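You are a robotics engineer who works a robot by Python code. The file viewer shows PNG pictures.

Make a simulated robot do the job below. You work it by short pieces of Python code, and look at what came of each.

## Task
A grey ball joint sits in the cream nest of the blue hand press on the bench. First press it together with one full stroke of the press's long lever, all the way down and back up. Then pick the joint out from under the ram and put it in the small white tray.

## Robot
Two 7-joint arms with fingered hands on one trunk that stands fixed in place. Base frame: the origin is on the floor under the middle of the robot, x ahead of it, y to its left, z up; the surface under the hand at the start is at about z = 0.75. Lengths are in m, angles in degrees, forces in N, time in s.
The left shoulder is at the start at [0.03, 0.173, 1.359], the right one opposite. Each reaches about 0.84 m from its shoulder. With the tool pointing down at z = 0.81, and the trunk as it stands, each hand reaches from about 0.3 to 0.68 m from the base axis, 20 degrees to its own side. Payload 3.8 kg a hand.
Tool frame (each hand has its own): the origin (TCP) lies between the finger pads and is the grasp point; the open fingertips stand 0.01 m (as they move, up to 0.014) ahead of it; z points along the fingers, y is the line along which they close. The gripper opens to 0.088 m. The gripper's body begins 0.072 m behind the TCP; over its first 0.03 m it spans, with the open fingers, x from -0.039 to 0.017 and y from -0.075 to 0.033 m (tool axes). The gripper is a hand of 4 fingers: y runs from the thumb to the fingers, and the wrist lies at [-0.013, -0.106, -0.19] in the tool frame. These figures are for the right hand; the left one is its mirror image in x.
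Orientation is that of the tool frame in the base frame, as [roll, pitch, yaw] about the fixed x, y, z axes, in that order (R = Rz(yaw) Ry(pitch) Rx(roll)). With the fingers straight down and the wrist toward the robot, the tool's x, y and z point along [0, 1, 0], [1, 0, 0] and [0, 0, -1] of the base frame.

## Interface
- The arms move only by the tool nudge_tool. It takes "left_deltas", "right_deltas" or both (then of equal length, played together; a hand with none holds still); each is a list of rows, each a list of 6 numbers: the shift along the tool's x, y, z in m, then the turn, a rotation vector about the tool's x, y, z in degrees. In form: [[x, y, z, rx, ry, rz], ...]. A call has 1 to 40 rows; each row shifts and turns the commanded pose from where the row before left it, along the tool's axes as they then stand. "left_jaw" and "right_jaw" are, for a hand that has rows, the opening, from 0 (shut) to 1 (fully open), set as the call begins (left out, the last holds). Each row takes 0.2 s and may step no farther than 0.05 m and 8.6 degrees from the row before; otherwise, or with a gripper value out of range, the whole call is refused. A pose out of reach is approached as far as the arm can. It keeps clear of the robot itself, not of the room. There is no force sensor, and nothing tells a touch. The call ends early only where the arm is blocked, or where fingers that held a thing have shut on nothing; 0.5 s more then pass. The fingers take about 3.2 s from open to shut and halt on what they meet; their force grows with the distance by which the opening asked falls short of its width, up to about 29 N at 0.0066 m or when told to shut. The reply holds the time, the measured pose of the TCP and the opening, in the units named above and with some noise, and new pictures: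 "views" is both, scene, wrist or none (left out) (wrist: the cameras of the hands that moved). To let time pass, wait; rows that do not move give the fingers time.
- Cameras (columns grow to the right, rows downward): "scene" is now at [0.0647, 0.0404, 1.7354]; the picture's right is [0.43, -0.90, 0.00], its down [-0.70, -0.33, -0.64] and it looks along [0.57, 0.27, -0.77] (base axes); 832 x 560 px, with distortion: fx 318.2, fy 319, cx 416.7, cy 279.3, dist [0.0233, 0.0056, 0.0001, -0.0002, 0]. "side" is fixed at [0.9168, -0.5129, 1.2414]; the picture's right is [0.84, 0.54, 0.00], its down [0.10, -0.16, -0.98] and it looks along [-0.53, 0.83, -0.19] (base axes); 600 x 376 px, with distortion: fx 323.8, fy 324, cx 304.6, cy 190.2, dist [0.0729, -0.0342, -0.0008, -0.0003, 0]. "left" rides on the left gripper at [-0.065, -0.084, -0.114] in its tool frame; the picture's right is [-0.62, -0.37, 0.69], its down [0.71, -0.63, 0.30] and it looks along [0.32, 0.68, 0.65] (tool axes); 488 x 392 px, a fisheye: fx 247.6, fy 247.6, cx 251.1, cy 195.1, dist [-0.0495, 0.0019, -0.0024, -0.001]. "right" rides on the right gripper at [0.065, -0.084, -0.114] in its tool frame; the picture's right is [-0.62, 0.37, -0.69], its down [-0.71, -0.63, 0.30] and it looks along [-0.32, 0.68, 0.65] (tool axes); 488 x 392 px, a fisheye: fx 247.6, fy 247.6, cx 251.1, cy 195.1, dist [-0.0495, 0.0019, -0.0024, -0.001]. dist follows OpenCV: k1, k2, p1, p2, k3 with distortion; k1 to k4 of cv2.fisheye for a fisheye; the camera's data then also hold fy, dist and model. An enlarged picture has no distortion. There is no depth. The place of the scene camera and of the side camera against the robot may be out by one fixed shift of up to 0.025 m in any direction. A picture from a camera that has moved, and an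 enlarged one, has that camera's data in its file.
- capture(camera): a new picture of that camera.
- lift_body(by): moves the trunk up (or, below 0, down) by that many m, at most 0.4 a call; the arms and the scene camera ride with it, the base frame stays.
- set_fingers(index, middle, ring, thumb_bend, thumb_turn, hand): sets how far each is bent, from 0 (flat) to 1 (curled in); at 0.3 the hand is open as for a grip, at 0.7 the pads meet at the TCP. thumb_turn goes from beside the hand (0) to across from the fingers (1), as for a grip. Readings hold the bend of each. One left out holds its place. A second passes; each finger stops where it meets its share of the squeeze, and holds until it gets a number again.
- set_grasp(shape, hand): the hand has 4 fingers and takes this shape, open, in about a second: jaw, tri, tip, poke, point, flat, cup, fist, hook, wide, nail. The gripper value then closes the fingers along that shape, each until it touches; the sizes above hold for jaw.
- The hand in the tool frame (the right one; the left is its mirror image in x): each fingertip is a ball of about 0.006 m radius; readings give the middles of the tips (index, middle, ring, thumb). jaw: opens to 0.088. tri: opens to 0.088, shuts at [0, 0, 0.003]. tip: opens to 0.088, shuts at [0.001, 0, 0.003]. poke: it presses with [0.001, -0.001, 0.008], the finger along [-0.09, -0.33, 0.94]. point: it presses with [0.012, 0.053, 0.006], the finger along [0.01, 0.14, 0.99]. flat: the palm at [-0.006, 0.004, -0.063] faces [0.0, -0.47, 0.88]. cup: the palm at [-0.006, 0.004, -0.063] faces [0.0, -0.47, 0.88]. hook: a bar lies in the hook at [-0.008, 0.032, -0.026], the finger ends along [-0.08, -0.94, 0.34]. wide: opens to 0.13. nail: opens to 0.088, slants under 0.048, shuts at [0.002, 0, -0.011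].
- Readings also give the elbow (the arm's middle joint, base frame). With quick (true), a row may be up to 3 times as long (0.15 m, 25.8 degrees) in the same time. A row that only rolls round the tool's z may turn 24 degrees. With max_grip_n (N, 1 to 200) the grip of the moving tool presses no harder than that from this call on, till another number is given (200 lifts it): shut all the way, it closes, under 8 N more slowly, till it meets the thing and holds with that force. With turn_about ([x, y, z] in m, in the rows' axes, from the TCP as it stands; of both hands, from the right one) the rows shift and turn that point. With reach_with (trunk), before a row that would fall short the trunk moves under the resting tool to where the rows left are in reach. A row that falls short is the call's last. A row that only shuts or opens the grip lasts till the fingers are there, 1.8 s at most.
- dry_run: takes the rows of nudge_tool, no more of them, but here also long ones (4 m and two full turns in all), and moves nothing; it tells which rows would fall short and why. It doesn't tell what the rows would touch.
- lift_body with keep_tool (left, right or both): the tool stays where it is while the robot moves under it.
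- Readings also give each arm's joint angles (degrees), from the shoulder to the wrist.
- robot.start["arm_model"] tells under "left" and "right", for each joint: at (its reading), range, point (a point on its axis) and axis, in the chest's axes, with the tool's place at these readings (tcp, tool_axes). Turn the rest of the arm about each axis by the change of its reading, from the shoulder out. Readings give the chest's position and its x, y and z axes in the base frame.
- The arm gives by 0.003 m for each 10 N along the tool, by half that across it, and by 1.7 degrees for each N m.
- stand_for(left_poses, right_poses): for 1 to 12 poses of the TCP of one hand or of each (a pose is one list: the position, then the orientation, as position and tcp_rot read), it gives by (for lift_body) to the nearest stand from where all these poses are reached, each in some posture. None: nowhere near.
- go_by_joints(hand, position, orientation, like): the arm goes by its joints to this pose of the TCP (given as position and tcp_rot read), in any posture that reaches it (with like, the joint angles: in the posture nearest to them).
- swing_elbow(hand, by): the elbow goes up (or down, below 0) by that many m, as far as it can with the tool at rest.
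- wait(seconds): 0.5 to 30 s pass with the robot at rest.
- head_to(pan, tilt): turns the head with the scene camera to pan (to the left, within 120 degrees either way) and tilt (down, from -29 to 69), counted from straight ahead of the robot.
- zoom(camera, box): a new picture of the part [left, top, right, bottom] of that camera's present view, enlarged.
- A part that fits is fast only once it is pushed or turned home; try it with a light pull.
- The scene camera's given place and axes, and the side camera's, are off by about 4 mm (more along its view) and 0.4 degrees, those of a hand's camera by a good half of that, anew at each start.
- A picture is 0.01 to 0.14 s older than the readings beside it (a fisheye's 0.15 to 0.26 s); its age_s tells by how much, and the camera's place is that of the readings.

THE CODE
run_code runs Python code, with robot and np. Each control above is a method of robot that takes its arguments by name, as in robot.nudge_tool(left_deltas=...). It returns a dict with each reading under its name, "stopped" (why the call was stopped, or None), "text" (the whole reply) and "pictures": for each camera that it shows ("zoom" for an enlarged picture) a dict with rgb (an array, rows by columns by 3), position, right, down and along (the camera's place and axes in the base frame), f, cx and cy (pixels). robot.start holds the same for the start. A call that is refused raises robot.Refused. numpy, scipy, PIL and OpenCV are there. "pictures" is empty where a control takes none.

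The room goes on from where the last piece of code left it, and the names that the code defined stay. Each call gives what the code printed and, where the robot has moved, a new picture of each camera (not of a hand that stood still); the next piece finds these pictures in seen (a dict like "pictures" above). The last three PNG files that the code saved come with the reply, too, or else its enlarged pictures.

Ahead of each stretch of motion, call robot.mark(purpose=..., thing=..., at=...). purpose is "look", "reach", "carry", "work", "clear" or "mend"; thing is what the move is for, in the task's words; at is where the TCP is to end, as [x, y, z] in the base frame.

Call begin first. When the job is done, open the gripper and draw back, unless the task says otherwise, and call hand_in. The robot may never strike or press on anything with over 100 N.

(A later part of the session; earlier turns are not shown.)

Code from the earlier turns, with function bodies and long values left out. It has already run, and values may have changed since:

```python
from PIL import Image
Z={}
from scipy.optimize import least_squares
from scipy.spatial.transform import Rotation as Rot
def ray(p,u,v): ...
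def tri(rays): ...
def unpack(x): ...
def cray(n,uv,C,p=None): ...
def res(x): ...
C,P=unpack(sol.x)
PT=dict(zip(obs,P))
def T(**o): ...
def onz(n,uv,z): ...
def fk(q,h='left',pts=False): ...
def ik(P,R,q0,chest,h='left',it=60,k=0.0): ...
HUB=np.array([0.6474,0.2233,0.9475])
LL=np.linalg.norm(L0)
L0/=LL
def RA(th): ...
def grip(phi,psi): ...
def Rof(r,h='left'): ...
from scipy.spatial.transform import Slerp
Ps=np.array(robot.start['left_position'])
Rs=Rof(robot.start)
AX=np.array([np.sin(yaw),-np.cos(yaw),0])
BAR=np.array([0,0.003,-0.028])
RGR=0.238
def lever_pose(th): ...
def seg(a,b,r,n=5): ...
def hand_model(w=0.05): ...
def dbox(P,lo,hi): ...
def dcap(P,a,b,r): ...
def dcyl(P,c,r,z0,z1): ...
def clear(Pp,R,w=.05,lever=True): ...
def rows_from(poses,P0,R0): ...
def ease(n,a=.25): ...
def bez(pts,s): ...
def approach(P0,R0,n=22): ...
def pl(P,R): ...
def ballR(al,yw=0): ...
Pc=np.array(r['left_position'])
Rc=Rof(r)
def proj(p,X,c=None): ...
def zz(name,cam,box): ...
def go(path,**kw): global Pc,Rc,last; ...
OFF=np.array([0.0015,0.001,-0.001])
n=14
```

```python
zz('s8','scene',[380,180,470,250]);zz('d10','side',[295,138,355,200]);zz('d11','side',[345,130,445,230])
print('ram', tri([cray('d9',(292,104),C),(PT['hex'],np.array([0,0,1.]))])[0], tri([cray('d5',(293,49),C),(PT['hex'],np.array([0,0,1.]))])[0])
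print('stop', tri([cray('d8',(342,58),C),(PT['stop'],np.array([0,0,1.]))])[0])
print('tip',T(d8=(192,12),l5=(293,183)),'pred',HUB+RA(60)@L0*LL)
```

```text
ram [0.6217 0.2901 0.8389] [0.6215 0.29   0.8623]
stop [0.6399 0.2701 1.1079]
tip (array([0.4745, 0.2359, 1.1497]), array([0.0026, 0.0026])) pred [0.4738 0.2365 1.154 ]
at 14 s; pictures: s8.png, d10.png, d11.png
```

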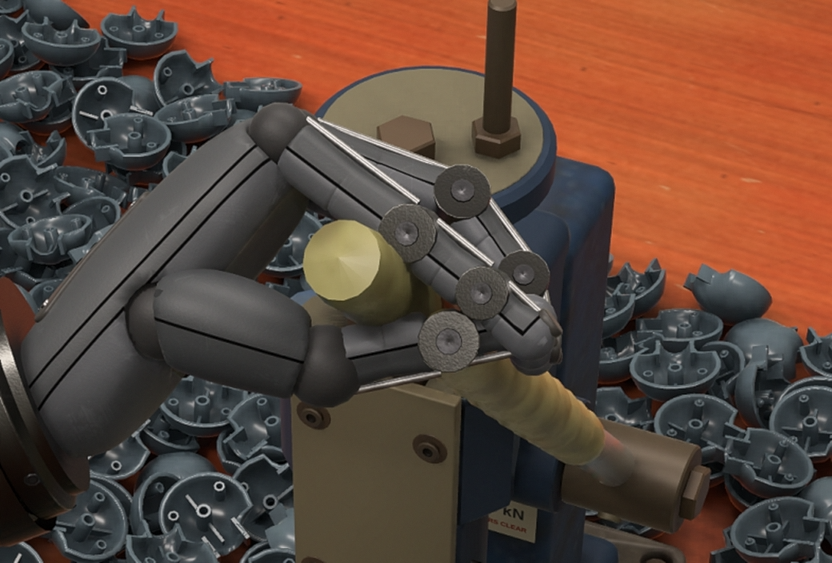

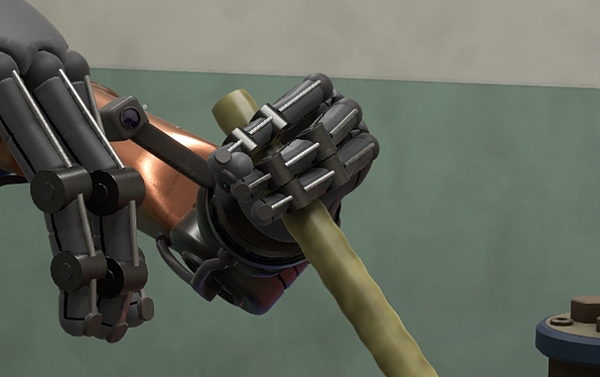

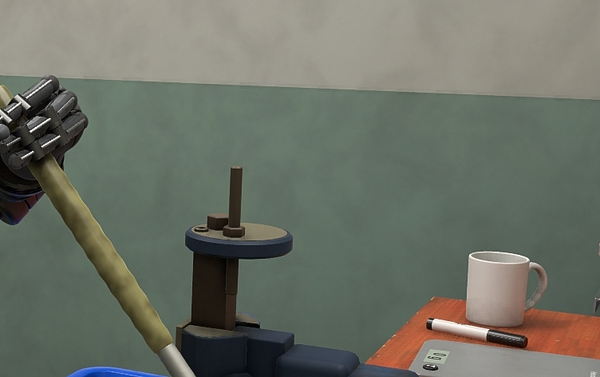

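```python
def ang(X):
    v=X-HUB;a=v@AX;v=v-a*AX;l=L0-(L0@AX)*AX
    return np.degrees(np.arctan2(np.cross(l,v)@AX,l@v)),np.linalg.norm(v),a
X,e=T(s8=(342,260),d10=(230,97),l5=(291,178));print(X,e,ang(X),ang(PT['tip']))
X2,e=T(s8=(342,260),d10=(230,97));print(X2,e,ang(X2))
Pm=np.array(last['left_position']);Rm=Rof(last)
print('bar in tool',Rm.T@(HUB+(X2-HUB)/np.linalg.norm(X2-HUB)*RGR-Pm))
r=robot.capture(camera='left');print(r['text'][:600]);print(r['pictures']['left']['position']-Rm@np.array([-.065,-.084,-.114]))
print(Rs.T@(robot.start['pictures']['left']['position']-Ps))
```

```text
[0.473  0.2372 1.1512] [0.0004 0.0039 0.0036] (np.float64(60.50248229265804), np.float64(0.2677917374373533), np.float64(-0.019948845888681677)) (np.float64(2.9600720950453642e-15), np.float64(0.26943902905613754), np.float64(-0.01929626687693811))
[0.4717 0.2366 1.1539] [0.0016 0.0016] (np.float64(60.35650925719543), np.float64(0.2706311457194457), np.float64(-0.01945029507133197))
bar in tool [ 0.0019  0.0013 -0.0349]
taken
[0.4965 0.201  1.1236]
[-0.0645 -0.0834 -0.1133]
at 14 s; pictures: none, as the robot has not moved
```

```python
BAR2=np.array([0.001,0.002,-0.035])
def lp(th,bar=None):
    bar=BAR2 if bar is None else bar
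    R=RA(th)@grip(np.interp(th,[0,60,110,140],[30,0,-16,-28]),12)
    return HUB+RA(th)@(RGR*L0)-R@bar-OFF,R
path=[lp(60+50*s,BAR+(BAR2-BAR)*min(1,2*s)) for s in ease(12,.3)]
print(robot.dry_run(left_deltas=rows_from(path+[lp(t) for t in(116,122,128,134)],Pc,Rc).tolist())['text'])
print([min(clear(*lp(t),.005,False).values()) for t in(110,120,130)])
robot.mark(purpose='work',thing="the press's long lever",at=lp(110)[0].tolist())
r=go(path)
zz('s8','scene',[340,230,480,350]);zz('d8','side',[270,170,430,315]);zz('d9','side',[350,255,392,310])
```

```text
every row is in reach
left fingertips at the last pose, as now bent (base frame): [[0.438, 0.201, 0.833], [0.45, 0.203, 0.842], [0.461, 0.206, 0.848], [0.441, 0.202, 0.84]]
[98, 69, 42]
stopped None t 17.0 pos [0.4139 0.1968 0.9378] err [ 0.0007 -0.0014  0.0005] rot err [ 0.14  0.25 -0.01]
0.0 [0.72, 0.73, 0.72, 0.76, 1.0] [[-0.0056, -0.0028, 0.0018], [0.0095, -0.0014, 0.0027], [0.0229, -0.002, 0.0007], [0.0008, 0.0012, 0.0002]] [80.0, 95.8, 67.3, 85.1, 3.0, 76.8, -120.5] [0.0005, -0.0001, 1.1497]
at 17 s; pictures: scene, left, side, s8.png, d8.png, d9.png
```

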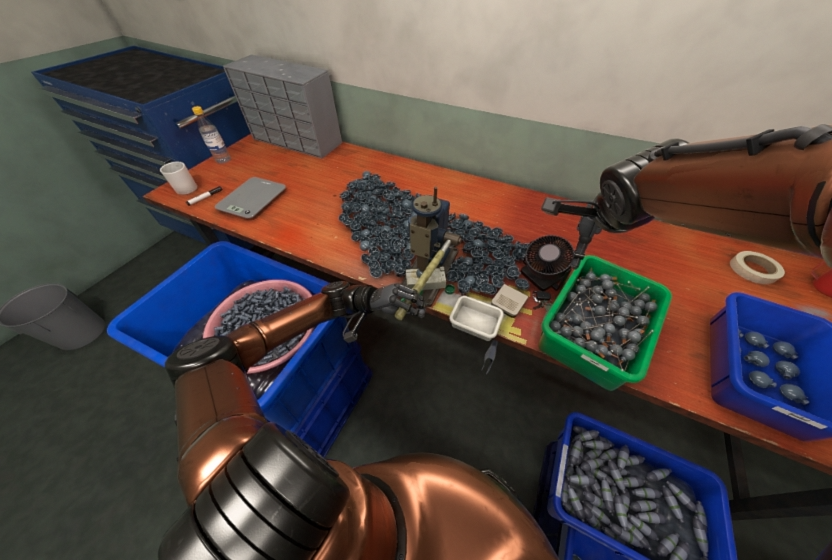

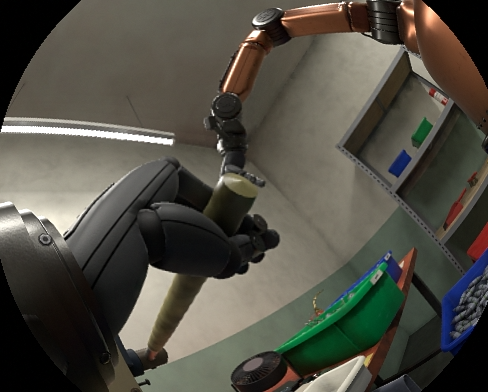

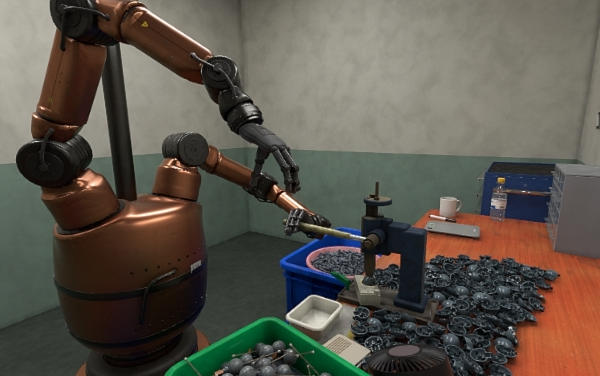

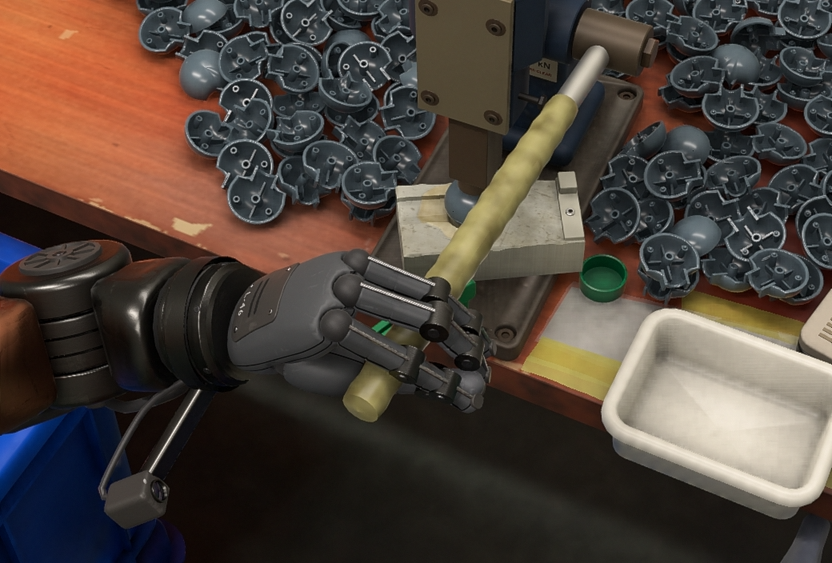

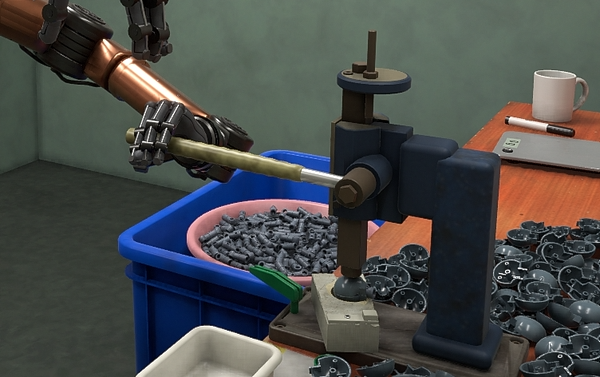

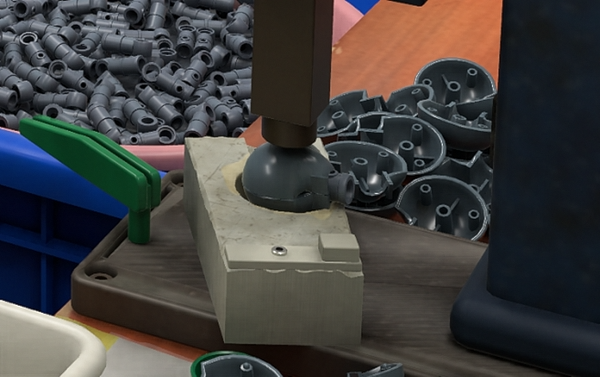

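```python
X2,e=T(s8=(362,405),d8=(131,136));print(X2,e,ang(X2))
zz('d12','side',[355,176,400,232]);zz('s9','scene',[405,180,460,240])
def big(name,box,k=4):
    im=Image.fromarray(Z[name]['rgb']).crop(box);return im.resize((im.width*k,im.height*k),Image.LANCZOS)
Z['d110']=Z['d9']
im=Image.new('RGB',(1200,600));im.paste(big('d5',(220,80,370,230)),(0,0));im.paste(big('d9',(220,80,370,230)),(600,0));im.point(lambda v:255*(v/255)**.7).save('cmp.png')
```

```text
[0.3771 0.2333 0.9516] [0.0003 0.0003] (np.float64(109.16631955734434), np.float64(0.2698454718924591), np.float64(-0.01946976455770563))
at 17 s; pictures: d12.png, s9.png, cmp.png
```

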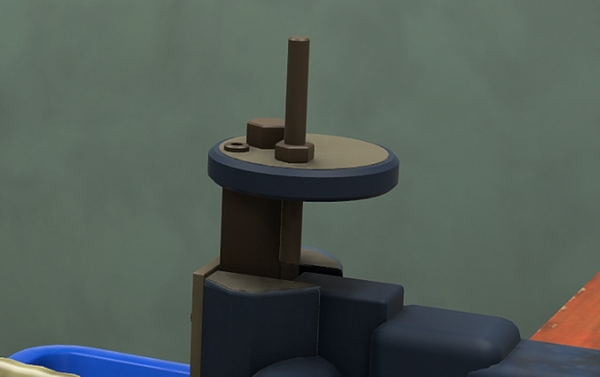

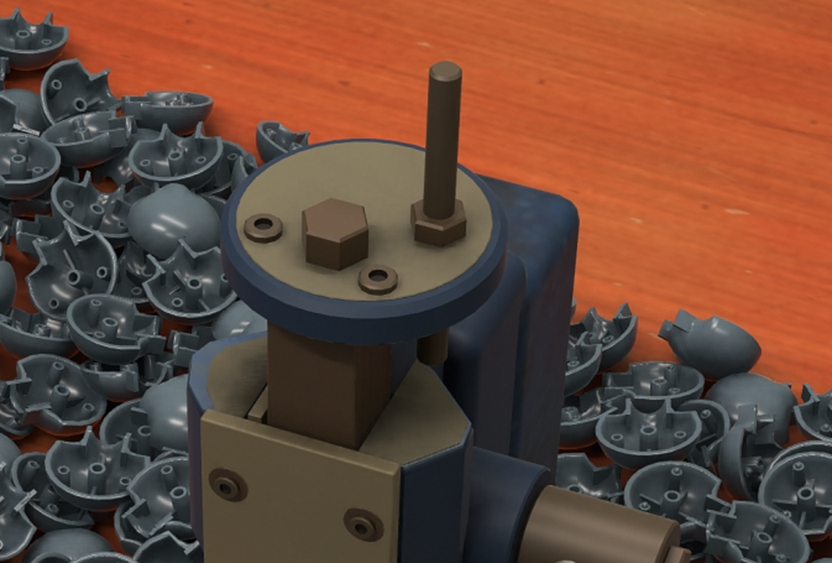

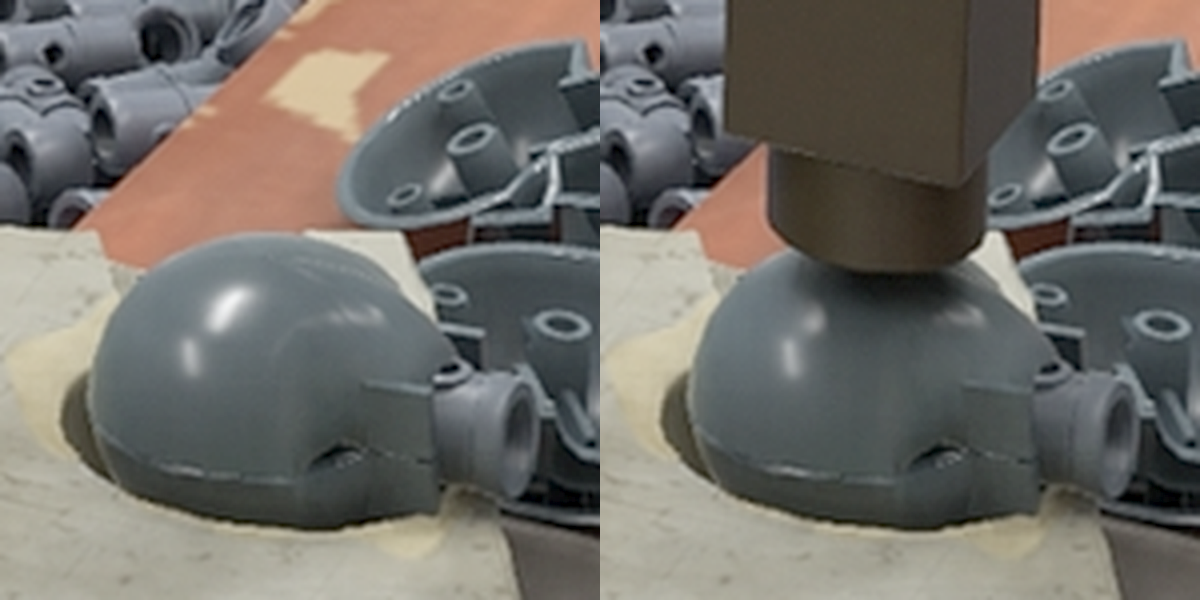

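```python
robot.mark(purpose='work',thing="the press's long lever",at=lp(120)[0].tolist())
r=go([lp(110+10*s) for s in ease(5,.3)])
Z['d12a']=Z['d12']
zz('d12','side',[355,176,400,232]);zz('d9','side',[350,255,392,310]);zz('s8','scene',[340,230,480,350]);zz('d8','side',[270,170,430,315])
def cmp(a,b):
    im=Image.new('RGB',(1200,1000));im.paste(big(a,(220,80,370,230)),(0,0));im.paste(big('d9',(220,80,370,230)),(600,0))
    im.paste(big(b,(220,200,370,300)),(0,600));im.paste(big('d12',(220,200,370,300)),(600,600));im.point(lambda v:255*(v/255)**.6).save('cmp.png')
cmp('d110','d12a')
```

```text
stopped None t 18.2 pos [0.4179 0.1978 0.8996] err [-0.0012 -0.0015  0.0049] rot err [ 0.03 -0.2   0.01]
0.0 [0.72, 0.73, 0.72, 0.75, 1.0] [[-0.0052, -0.0014, 0.0028], [0.0095, -0.0014, 0.0027], [0.0229, -0.002, 0.0007], [0.0004, 0.0025, 0.0006]] [76.7, 99.1, 67.3, 76.6, -3.1, 82.9, -130.2] [-0.0018, -0.0015, 1.1496]
at 18 s; pictures: scene, left, side, s8.png, d8.png, cmp.png
```

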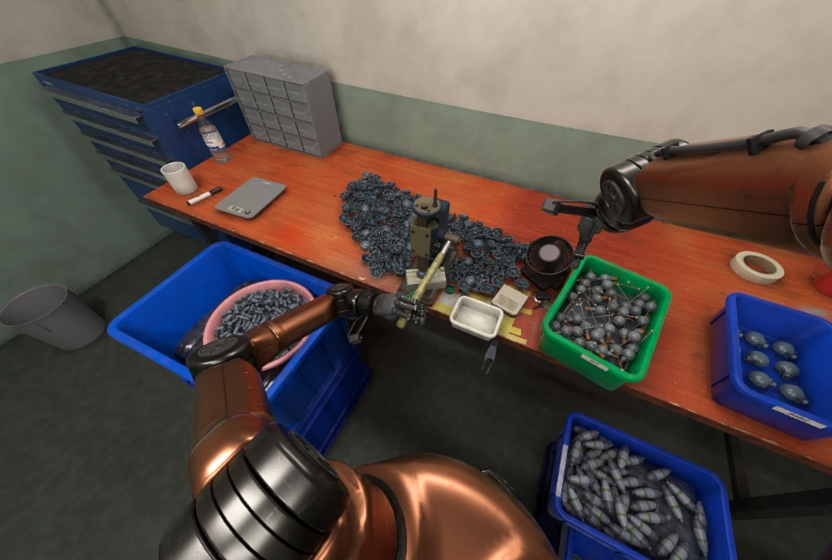

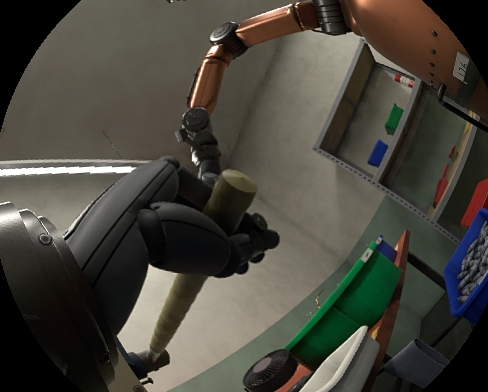

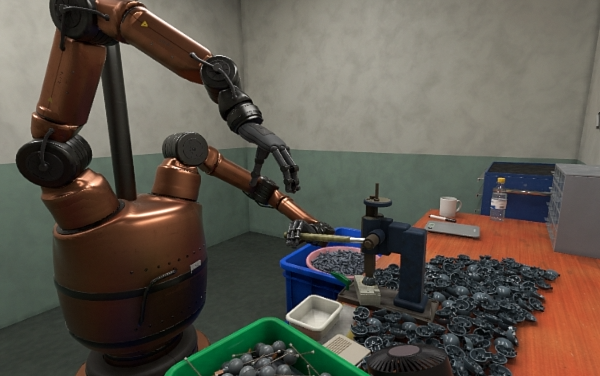

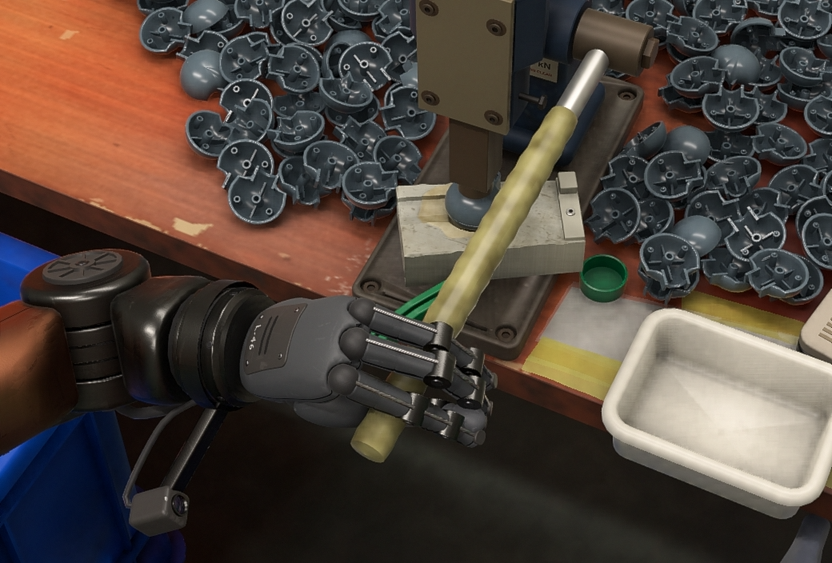

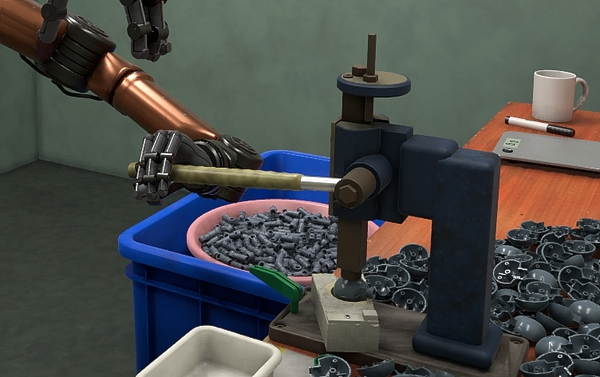

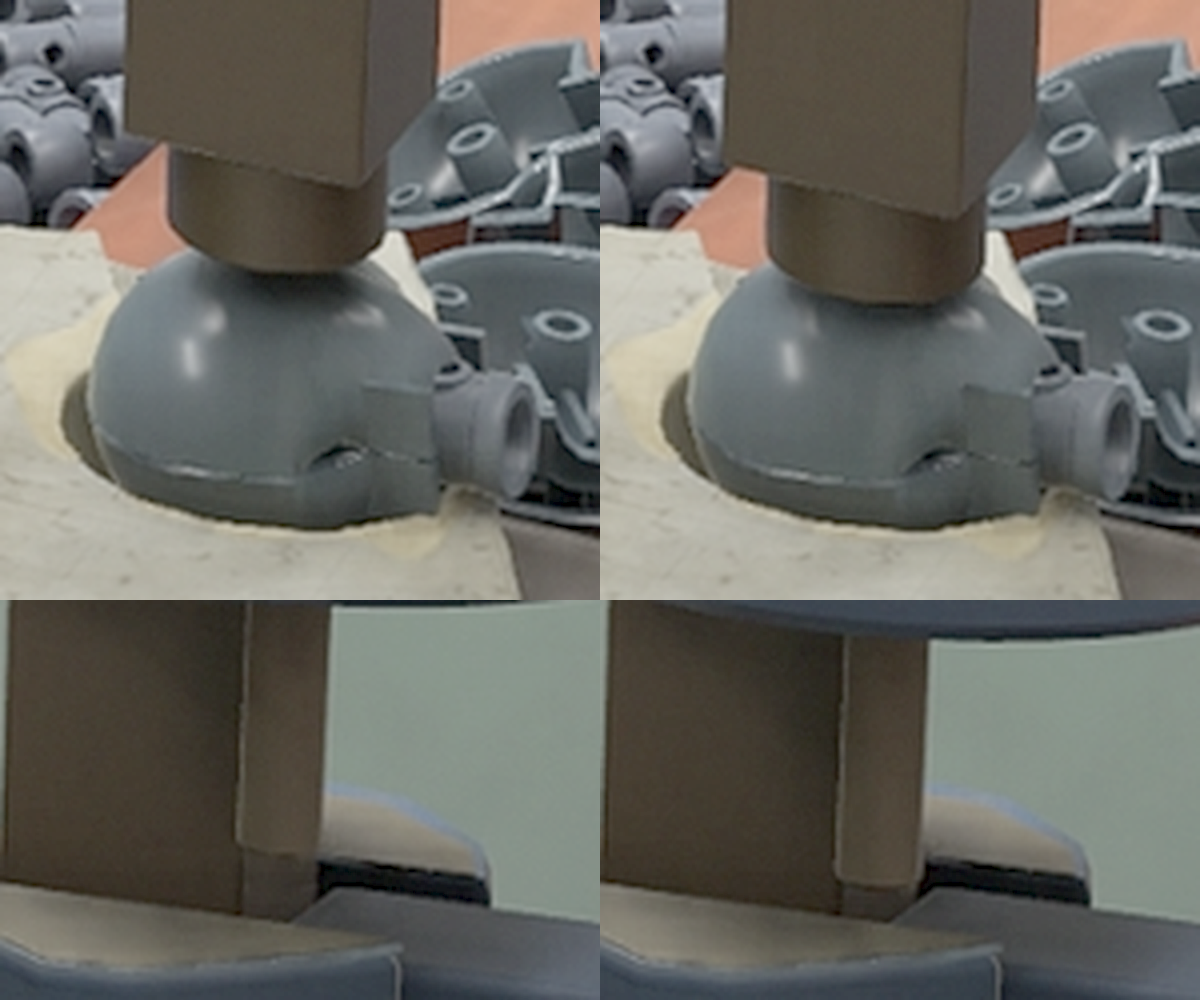

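```python
X2,e=T(s8=(369,449),d8=(132,170));print(X2,e,ang(X2))
zz('d13a','side',[278,218,338,258])
r=go([lp(120.5),lp(121.0)])
Z['d12a']=Z['d12'];Z['d120']=Z['d9']
zz('d12','side',[355,176,400,232]);zz('d9','side',[350,255,392,310]);zz('d13','side',[278,218,338,258])
Image.fromarray(np.hstack([Z['d13a']['rgb'],Z['d13']['rgb']])).save('lev.png');print(Z['d13']['f'])
cmp('d120','d12a')
```

```text
[0.3784 0.2327 0.9121] [0.0001 0.0001] (np.float64(117.55921055615525), np.float64(0.2708637088290242), np.float64(-0.018798100177535387))
stopped None t 19.1 pos [0.4187 0.1977 0.8974] err [-0.0014 -0.0018  0.0069] rot err [ 0.47  0.14 -0.18]
0.0 [0.71, 0.72, 0.72, 0.75, 1.0] [[-0.0057, 0.0002, 0.0035], [0.0095, -0.0014, 0.0027], [0.0229, -0.002, 0.0007], [0.0004, 0.004, -0.0018]] [76.8, 99.1, 67.4, 76.6, -3.7, 82.4, -131.1] [-0.002, -0.0018, 1.1495]
3063.5
at 19 s; pictures: scene, side, d13.png, lev.png, cmp.png
```

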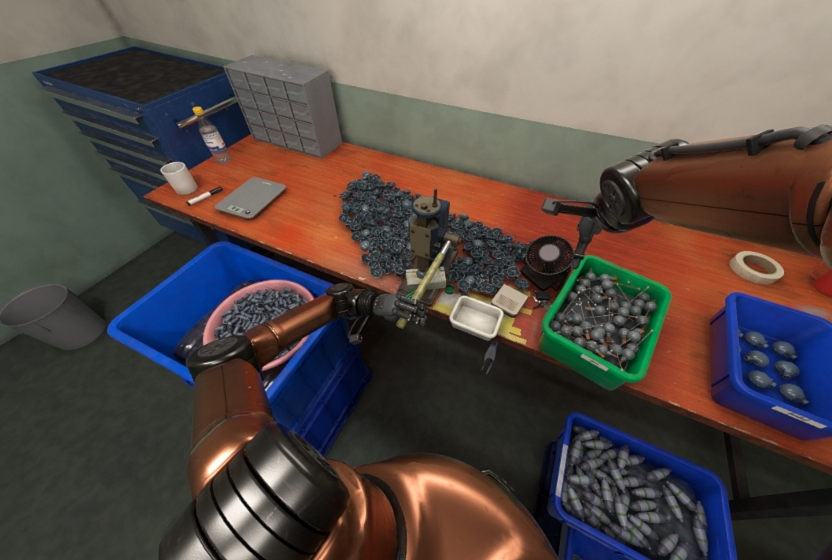

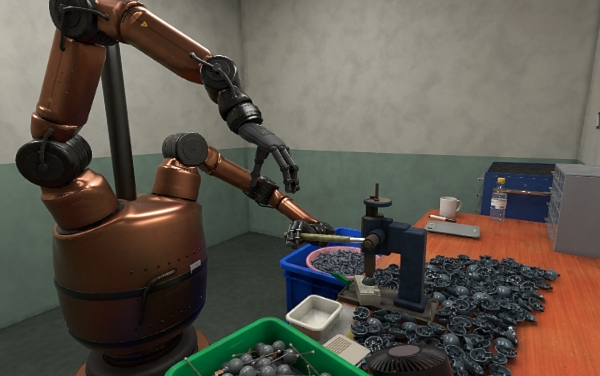

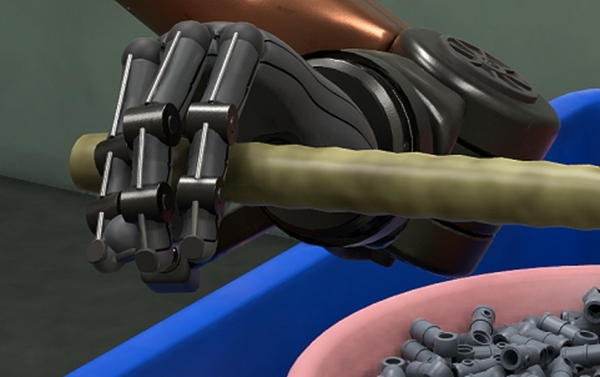

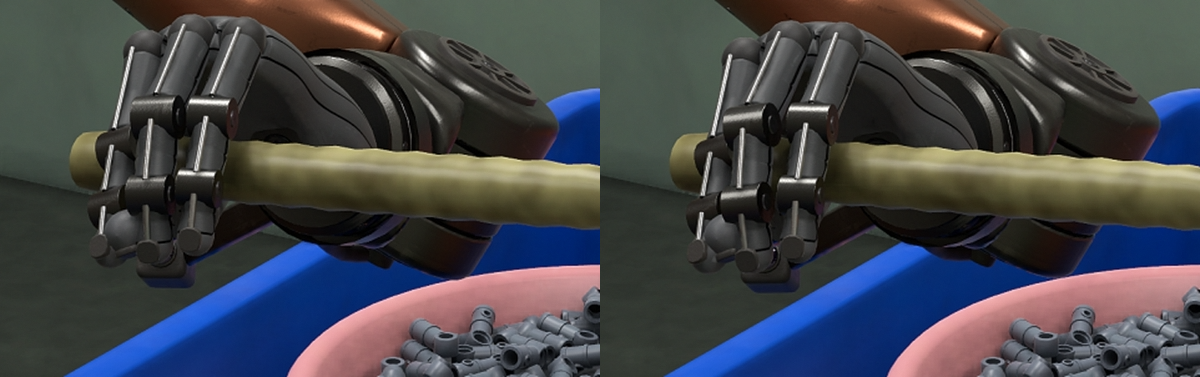

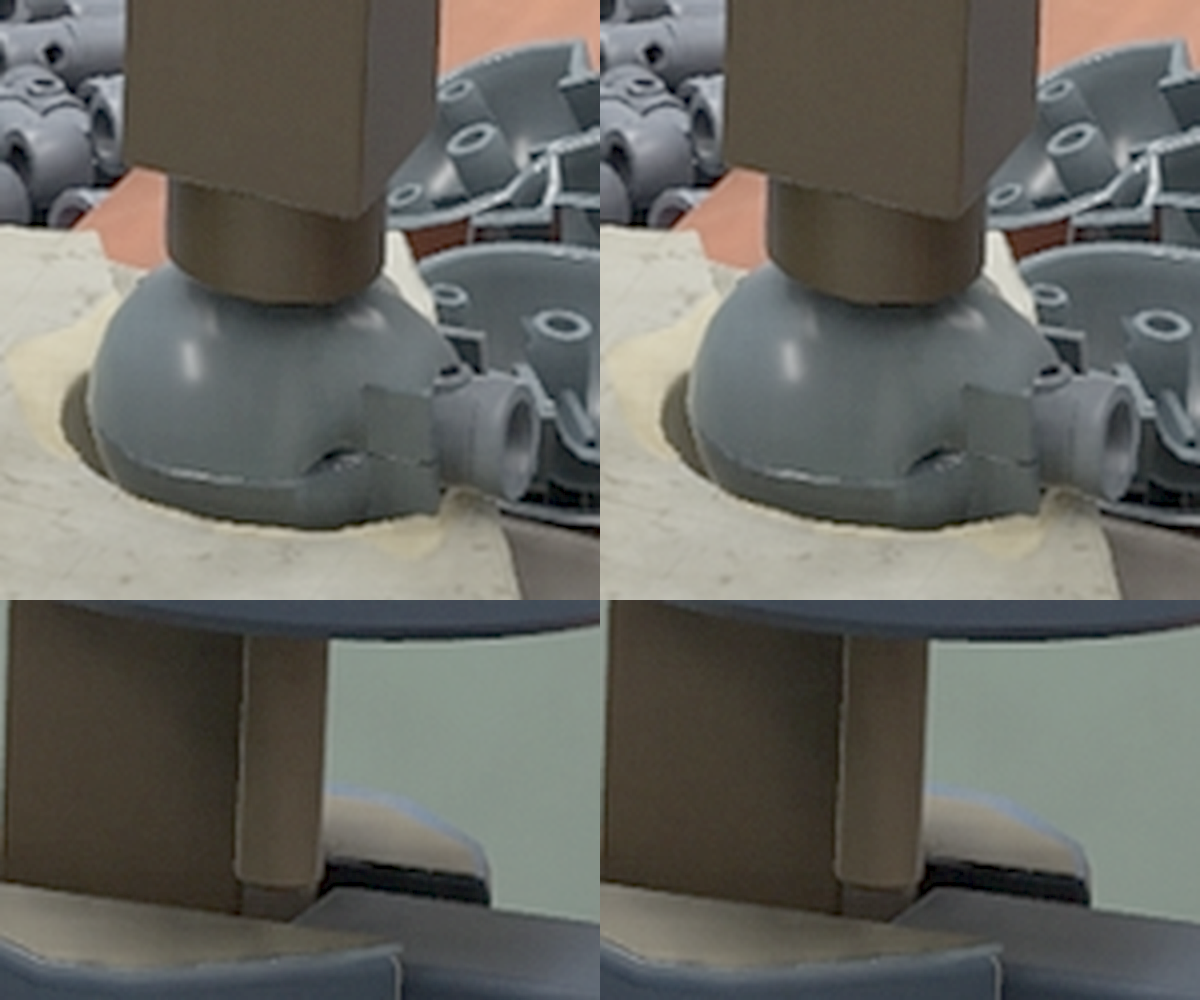

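```python
BAR3=np.array([0.001,0.002,-0.032])
path=[lp(121-121.3*s,BAR2+(BAR3-BAR2)*s) for s in ease(24,.2)]
rw=rows_from(path,Pc,Rc);print(np.linalg.norm(rw[:,3:],axis=1).max())
d=robot.dry_run(left_deltas=rw.tolist())['text'];print(d)
assert d.startswith('every')
robot.mark(purpose='work',thing="the press's long lever",at=path[-1][0].tolist())
r=go(path)
zz('d11','side',[345,130,445,230]);zz('d9','side',[350,255,392,310]);zz('s10','scene',[390,235,472,295])
```

```text
7.258591934358347
every row is in reach
left fingertips at the last pose, as now bent (base frame): [[0.745, 0.212, 1.167], [0.737, 0.213, 1.155], [0.73, 0.216, 1.143], [0.744, 0.218, 1.162]]
stopped None t 24.2 pos [0.7433 0.2117 1.1599] err [ 0.0026 -0.0023 -0.0029] rot err [ 0.24 -0.08  0.11]
0.0 [0.71, 0.72, 0.72, 0.76, 1.0] [[-0.0057, 0.0002, 0.0035], [0.0095, -0.0014, 0.0027], [0.0229, -0.002, 0.0007], [0.0004, 0.004, -0.0018]] [13.8, 46.4, 5.7, 61.9, 44.3, 24.2, 15.3] [0.0004, 0.0001, 1.1492]
at 24 s; pictures: scene, left, side, d11.png, d9.png, s10.png
```

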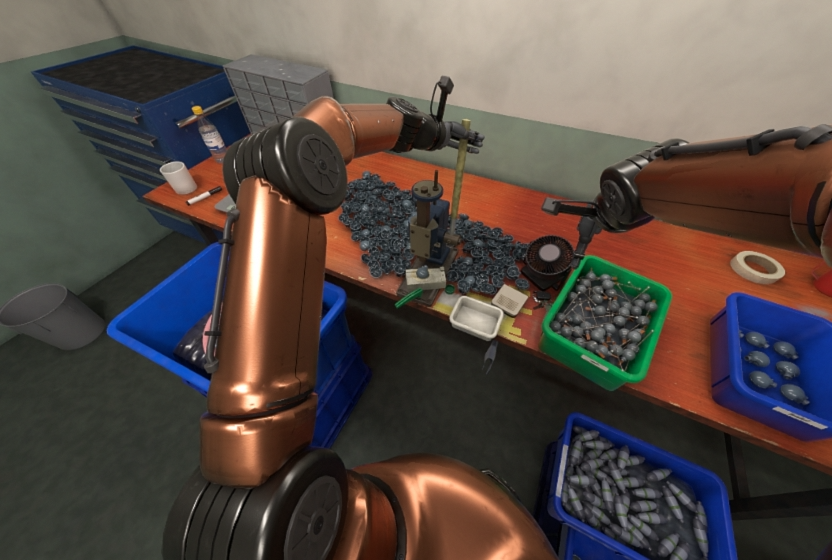

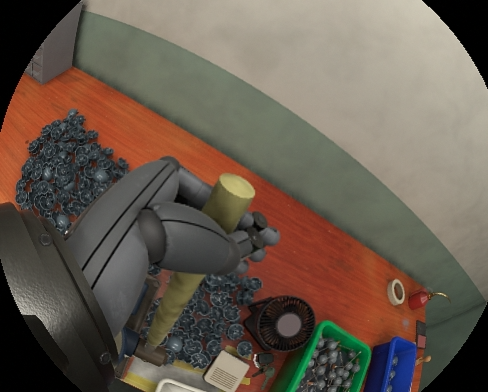

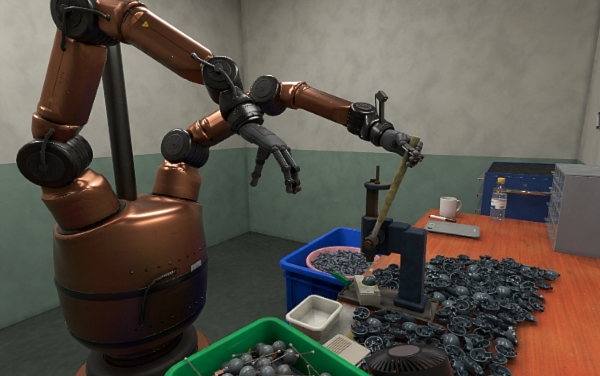

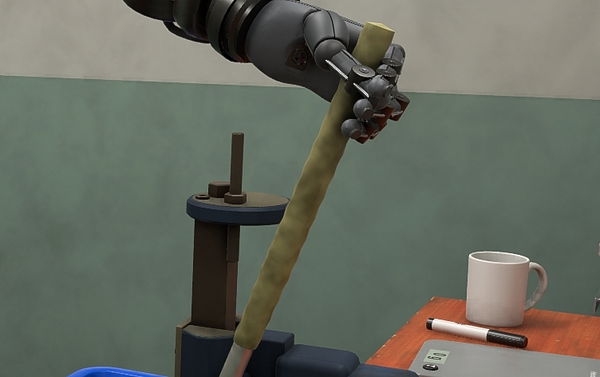

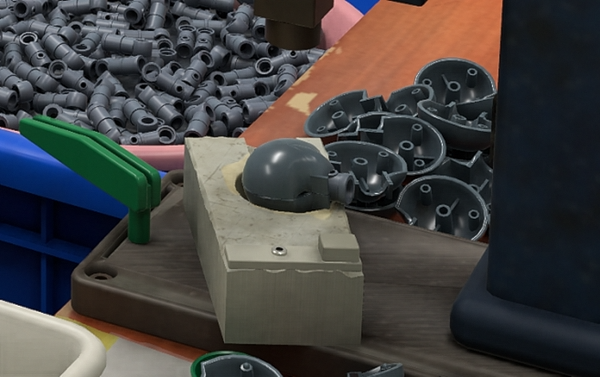

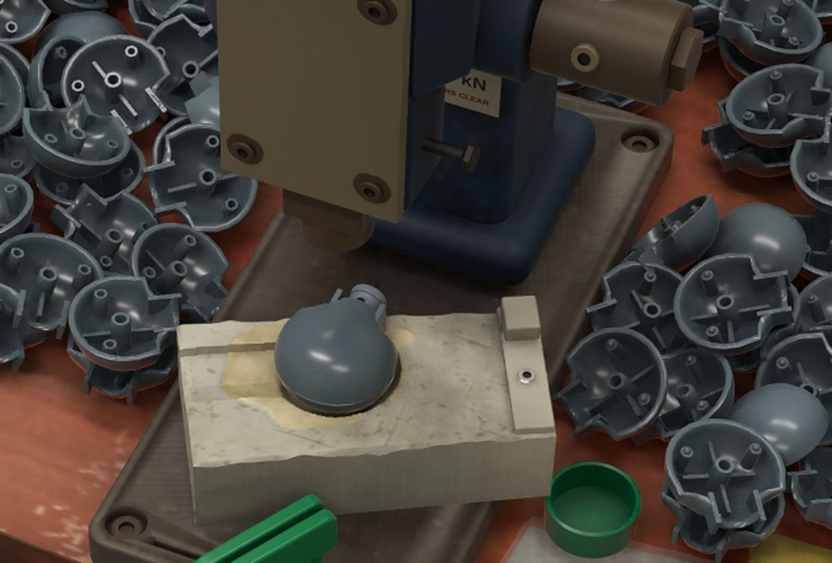

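```python
sil={'d5':[(242.3,182),(245.5,165),(256,150),(272,141),(288,138.5),(303,141),(316,149)],
     's6':[(277,357),(282,333),(297,314),(282,381),(298,401),(336,415),(372,402),(393,378)],
     'l4':[(268,272),(258,249),(235,235),(262,299),(150,298),(160,320),(190,333)]}
def rs(x): return [np.linalg.norm(np.cross(x[:3]-o,d))-x[3] for n in sil for o,d in [cray(n,uv,C) for uv in sil[n]]]
s_=least_squares(rs,[.62,.29,.805,.018],x_scale=.001,ftol=1e-14,gtol=1e-14);print(s_.x,np.abs(s_.fun).max())
BALL=s_.x[:3]
print('nest',T(s6=(195,463),l4=(289,430),d5=(185,139),r4=(69,251))[0],T(s6=(181,324),l4=(109,401),r4=(155,170))[0],T(s6=(556,432),l4=(370,127),d5=(227,268),r4=(424,369))[0])
def hand_model(w=0.033,ringflat=True):
    S=[]
    for x0,x1 in((-.012,-.005),(.009,.009)):
        S+=seg((x0,.022,-.075),((x0+x1)/2,.022+w*.45,-.04),.009)+seg(((x0+x1)/2,.022+w*.45,-.04),(x1,w,.006),.0065)
    S+=seg((.03,.02,-.075),(.026,.088,-.022),.008,8)
    S+=seg((0,-.025,-.09),(0,-.017-w*.5,-.05),.014)+seg((0,-.017-w*.5,-.05),(0,-w,.005),.007)
    for x in(0,.02): S+=seg((x,.012,-.078),(x,-.035,-.108),.02)
    S+=seg((.013,-.065,-.135),(.013,-.106,-.19),.042)
    S+=[(-.069,-.092,-.122,.024)]+seg((-.065,-.09,-.125),(0,-.07,-.135),.012)
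    return np.array(S)
def clear(Pp,R,w=.033,lever=True):
    S=hand_model(w);P=S[:,:3]@R.T+Pp
    D=dict(stop=dcap(P,(.64,.27,1.04),(.64,.27,1.131),.004),disc=dcyl(P,np.array([.635,.29]),.04,1.068,1.095),
      ram=dbox(P,(.608,.277,.865),(.635,.303,1.08)),head=dbox(P,(.601,.26,.895),(.72,.322,.995)),hub=dcap(P,(.648,.21,.948),(.647,.26,.948),.02),
      screw=dcap(P,(.62,.24,.912),(.62,.26,.912),.005),
      col=dbox(P,(.695,.26,.77),(.76,.325,.99)),clamp=dcap(P,(.494,.311,.795),(.568,.271,.8),.009))
    if lever: D['lever']=dcap(P,HUB,PT['tip'],.011)
    return {k:int(1000*(d-S[:,3]).min()) for k,d in D.items()}
def ballR2(al,yw,be): return Rot.from_euler('z',yw,degrees=True).as_matrix()@Rot.from_euler('x',be,degrees=True).as_matrix()@ballR(al)
for al in(35,40,45):
  for yw in(-20,-10,0,10):
    R=ballR2(al,yw,7);P=BALL-R@np.array([.002,0,.012])
    q,e=ik(P,R,[-20,70,-40,80,10,30,110],1.149)
    print(al,yw,clear(P+[0,0,.006],R),q.round(0),round(e,4))
```

```text
[0.6214 0.2908 0.8036 0.0185] 0.0013654368155152502
nest [0.5657 0.312  0.8011] [0.615  0.3429 0.7995] [0.6247 0.2182 0.8012]
35 -20 {'stop': 112, 'disc': 119, 'ram': 10, 'head': 3, 'hub': 39, 'screw': 44, 'col': 54, 'clamp': 24, 'lever': 51} [-29.  96. -66.  93.   8. -21. 108.] 0.0
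35 -10 {'stop': 108, 'disc': 118, 'ram': 9, 'head': 6, 'hub': 24, 'screw': 40, 'col': 59, 'clamp': 29, 'lever': 38} [-33. 101. -70.  89.   9.  -8. 119.] 0.0
35 0 {'stop': 105, 'disc': 116, 'ram': 9, 'head': 8, 'hub': 9, 'screw': 35, 'col': 64, 'clamp': 35, 'lever': 26} [-34. 104. -72.  84.   8.   7. 129.] 0.0
35 10 {'stop': 102, 'disc': 115, 'ram': 9, 'head': 10, 'hub': -3, 'screw': 30, 'col': 63, 'clamp': 41, 'lever': 15} [-33. 105. -73.  77.   7.  21. 137.] 0.0
40 -20 {'stop': 118, 'disc': 123, 'ram': 14, 'head': 9, 'hub': 50, 'screw': 53, 'col': 54, 'clamp': 22, 'lever': 61} [-28.  98. -65.  95.  12. -27. 108.] 0.0001
40 -10 {'stop': 114, 'disc': 122, 'ram': 13, 'head': 12, 'hub': 35, 'screw': 48, 'col': 60, 'clamp': 28, 'lever': 48} [-33. 104. -71.  91.  15. -13. 120.] 0.0002
40 0 {'stop': 110, 'disc': 121, 'ram': 12, 'head': 15, 'hub': 20, 'screw': 44, 'col': 65, 'clamp': 33, 'lever': 36} [-35. 108. -74.  86.  14.   2. 131.] 0.0
40 10 {'stop': 107, 'disc': 119, 'ram': 13, 'head': 17, 'hub': 6, 'screw': 38, 'col': 63, 'clamp': 39, 'lever': 24} [-35. 109. -76.  79.  10.  17. 141.] 0.0
45 -20 {'stop': 125, 'disc': 128, 'ram': 17, 'head': 15, 'hub': 62, 'screw': 60, 'col': 55, 'clamp': 21, 'lever': 72} [-27.  98. -64.  96.  16. -34. 108.] 0.0
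45 -10 {'stop': 121, 'disc': 127, 'ram': 16, 'head': 19, 'hub': 47, 'screw': 55, 'col': 60, 'clamp': 25, 'lever': 59} [-34. 107. -71.  93.  21. -18. 120.] 0.0
45 0 {'stop': 118, 'disc': 126, 'ram': 16, 'head': 22, 'hub': 32, 'screw': 49, 'col': 66, 'clamp': 30, 'lever': 46} [-37. 113. -77.  88.  20.  -2. 132.] 0.0
45 10 {'stop': 114, 'disc': 125, 'ram': 16, 'head': 24, 'hub': 18, 'screw': 45, 'col': 64, 'clamp': 34, 'lever': 34} [-37. 114. -79.  81.  15.  13. 144.] 0.0001
at 24 s; pictures: none, as the robot has not moved
```

```python
robot.mark(purpose='clear',thing="the press's long lever",at=(Pc-0.07*Rc[:,2]).tolist())
r=robot.set_fingers(index=.42,middle=.42,ring=0.0,thumb_bend=.42,hand='left');last=r
print({k:v for k,v in r.items() if k.startswith('left') or k in('time_s','stopped')})
zz('d11','side',[345,130,445,230]);zz('s7','scene',[430,100,505,160])
```

```text
{'stopped': None, 'time_s': 25.5, 'left_position': [0.7434, 0.2157, 1.1619], 'left_tcp_rot': [-132.8, 63.2, 168.0], 'left_grip_width': 0.0492, 'left_shape': 'fingers', 'left_bend': [0.5, 0.49, 0.32, 0.43, 1.0], 'left_fingertips': [[-0.004, 0.0258, 0.0048], [0.0094, 0.0287, 0.0038], [0.0243, 0.0464, 0.0039], [0.008, -0.0358, 0.0026]], 'left_joint angles': [13.9, 46.2, 5.6, 62.1, 44.4, 24.0, 15.3], 'left_elbow': [0.2789, 0.2967, 1.3142]}
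at 25 s; pictures: scene, left, side, d11.png, s7.png
```

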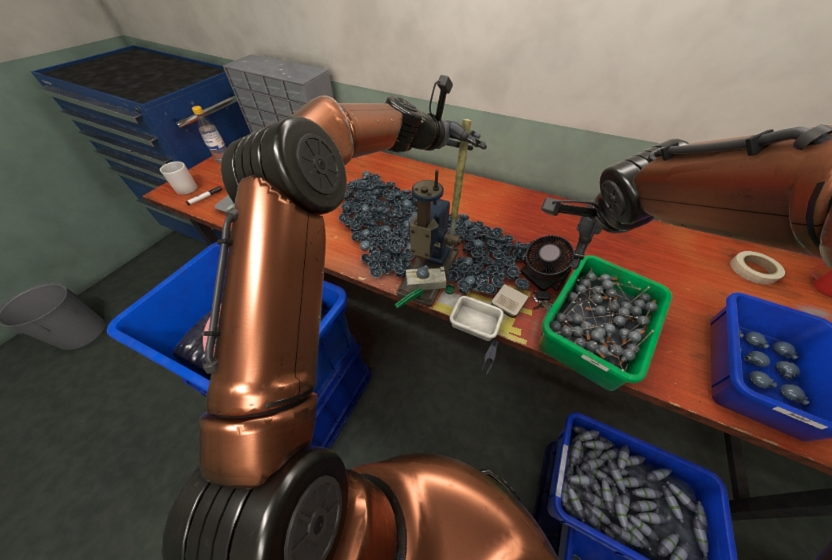

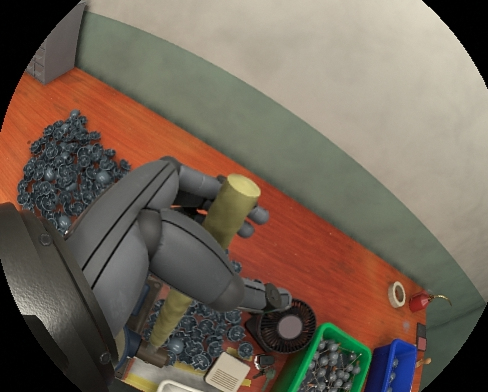

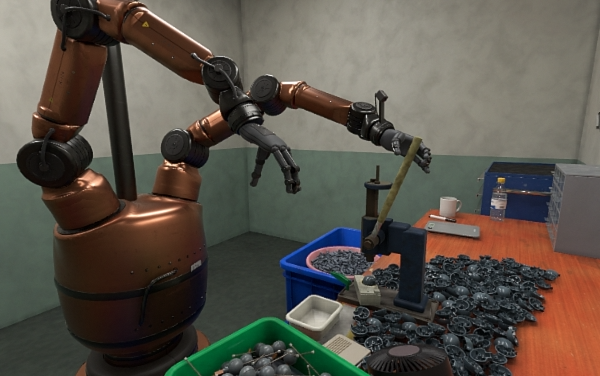

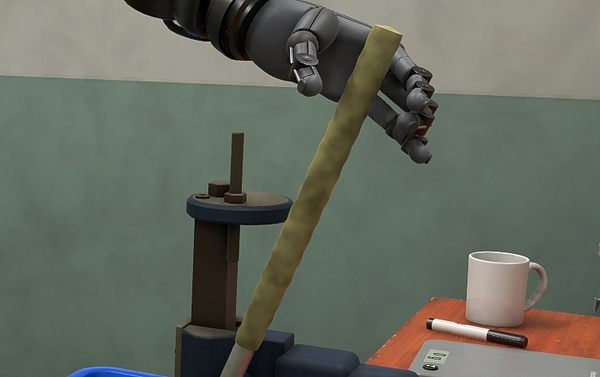

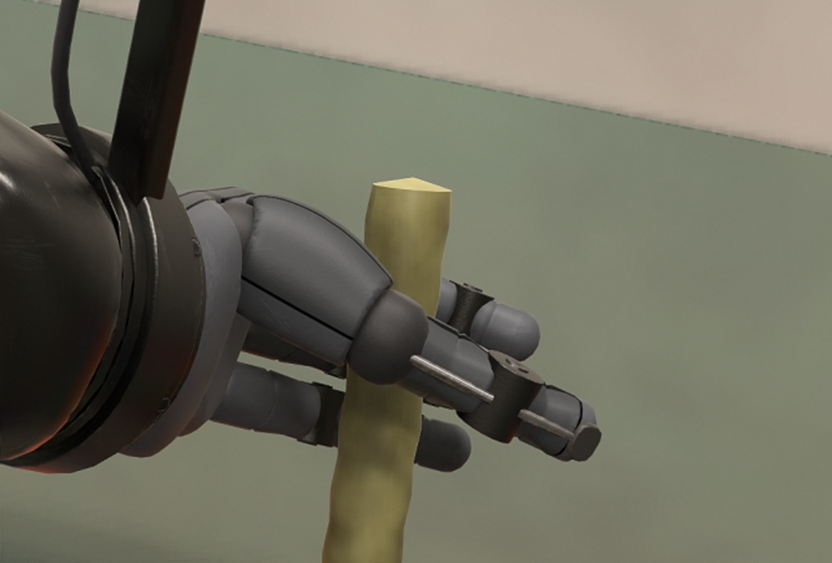

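```python
from scipy.interpolate import CubicSpline
Pc=Pc+np.array([0.002,0.0014,-0.001])   # align my command estimate with the free readings
RB=ballR2(40,-10,5);PB=BALL-RB@np.array([.003,0,.012]);PRE=PB-0.04*RB[:,2]+[0,0,.003]
def curve(ctrl,n,a=.2):
    D=np.array([bez(ctrl,s) for s in np.linspace(0,1,400)]);L=np.r_[0,np.cumsum(np.linalg.norm(np.diff(D,axis=0),axis=1))]
    ss=ease(n,a);return np.array([np.interp(ss*L[-1],L,D[:,i]) for i in range(3)]).T,ss
ctrl=[Pc,Pc-0.16*Rc[:,2],np.array([.50,.40,1.22]),np.array([.50,.32,1.0]),PRE-0.08*RB[:,2],PRE]
pts,ss=curve(ctrl,24)
S=Slerp([0,1],Rot.from_matrix([Rc,RB]))
sm=lambda t:(lambda u:u*u*(3-2*u))(np.clip(t,0,1))
path=[(p,S(sm((s-.06)/.85)).as_matrix()) for p,s in zip(pts,ss)]
q=last['left_joint angles']
for P,R in path:
    q,e=ik(P,R,q,1.149);print(P,sorted(clear(P,R).items(),key=lambda t:t[1])[:2],q.round(0),round(e,3))
rw=rows_from(path,Pc,Rc);print(np.linalg.norm(rw[:,:3],axis=1).max(),np.linalg.norm(rw[:,3:],axis=1).max())
RT=ballR2(25,-15,0)
print(robot.dry_run(left_deltas=rows_from(path+[(PB,RB),(PRE,RB),(np.array([.56,.2,.86]),RB),(np.array([.558,.102,.84]),RT),(np.array([.558,.102,.785]),RT)],Pc,Rc).tolist())['text'])
```

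```text
[0.7413 0.2179 1.1627] [('lever', 14), ('stop', 40)] [14. 46.  5. 62. 44. 25. 16.] 0.0
[0.7371 0.2255 1.1655] [('lever', 15), ('stop', 44)] [15. 45.  5. 62. 44. 25. 15.] 0.0
[0.7294 0.2378 1.1698] [('lever', 14), ('stop', 50)] [16. 44.  6. 64. 45. 26. 14.] 0.0
[0.7174 0.2543 1.1752] [('lever', 12), ('stop', 59)] [19. 41.  7. 66. 45. 27. 13.] 0.0
[0.6998 0.2742 1.1808] [('lever', 25), ('stop', 59)] [21. 38.  7. 70. 46. 28. 11.] 0.0
[0.6787 0.2938 1.1843] [('lever', 49), ('stop', 53)] [23. 34.  7. 75. 46. 26.  9.] 0.0
[0.6555 0.3112 1.1844] [('stop', 53), ('disc', 64)] [25. 29.  8. 81. 47. 24.  7.] 0.0
[0.6309 0.3258 1.1798] [('stop', 59), ('disc', 60)] [27. 24.  8. 88. 48. 20.  4.] 0.0
[0.6062 0.3367 1.1693] [('disc', 55), ('stop', 68)] [30. 20. 10. 95. 51. 15.  0.] 0.0
[0.5835 0.3432 1.1526] [('disc', 51), ('ram', 76)] [ 36.  18.  16. 103.  56.   7.  -8.] 0.0
[0.5646 0.3454 1.1308] [('disc', 51), ('ram', 73)] [ 54.  18.  38. 110.  58.  -5. -14.] 0.0
[0.5504 0.3442 1.1056] [('disc', 53), ('ram', 69)] [ 62.  21.  49. 116.  50. -18.  -9.] 0.0
[0.5406 0.3405 1.0786] [('disc', 59), ('ram', 71)] [ 62.  24.  51. 120.  45. -29.  -5.] 0.0
[0.5347 0.3352 1.0507] [('disc', 65), ('ram', 73)] [ 59.  28.  49. 123.  43. -40.  -3.] 0.0
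[0.5322 0.329  1.0225] [('head', 60), ('ram', 73)] [ 55.  34.  47. 125.  41. -51.  -2.] 0.0
[0.5328 0.3222 0.9943] [('head', 53), ('ram', 70)] [ 51.  39.  45. 125.  40. -60.  -1.] 0.0
[0.5362 0.3153 0.9663] [('head', 48), ('ram', 64)] [ 47.  45.  42. 123.  39. -68.  -0.] 0.0
[0.5425 0.3086 0.9388] [('head', 41), ('ram', 56)] [ 44.  51.  39. 120.  37. -73.   1.] 0.0
[0.5516 0.3025 0.912 ] [('head', 31), ('ram', 46)] [ 42.  57.  37. 116.  36. -76.   1.] 0.0
[0.563  0.2976 0.8878] [('head', 19), ('ram', 34)] [ 40.  61.  35. 112.  34. -76.   1.] 0.0
[0.5738 0.2947 0.8698] [('head', 18), ('ram', 24)] [ 39.  65.  34. 108.  33. -76.   1.] 0.0
[0.5826 0.2933 0.8576] [('ram', 18), ('head', 19)] [ 38.  67.  34. 105.  32. -75.   1.] 0.0
[0.5882 0.2927 0.8505] [('ram', 18), ('head', 18)] [ 38.  68.  33. 103.  32. -74.   0.] 0.0
[0.5902 0.2926 0.8482] [('head', 17), ('ram', 18)] [ 37.  69.  33. 102.  32. -74.   0.] 0.0
0.02900769184795666 5.202001690127968
every row is in reach
left fingertips at the last pose, as now bent (base frame): [[0.57, 0.125, 0.784], [0.558, 0.131, 0.779], [0.549, 0.151, 0.772], [0.541, 0.068, 0.781]]
at 25 s; pictures: scene, side
```

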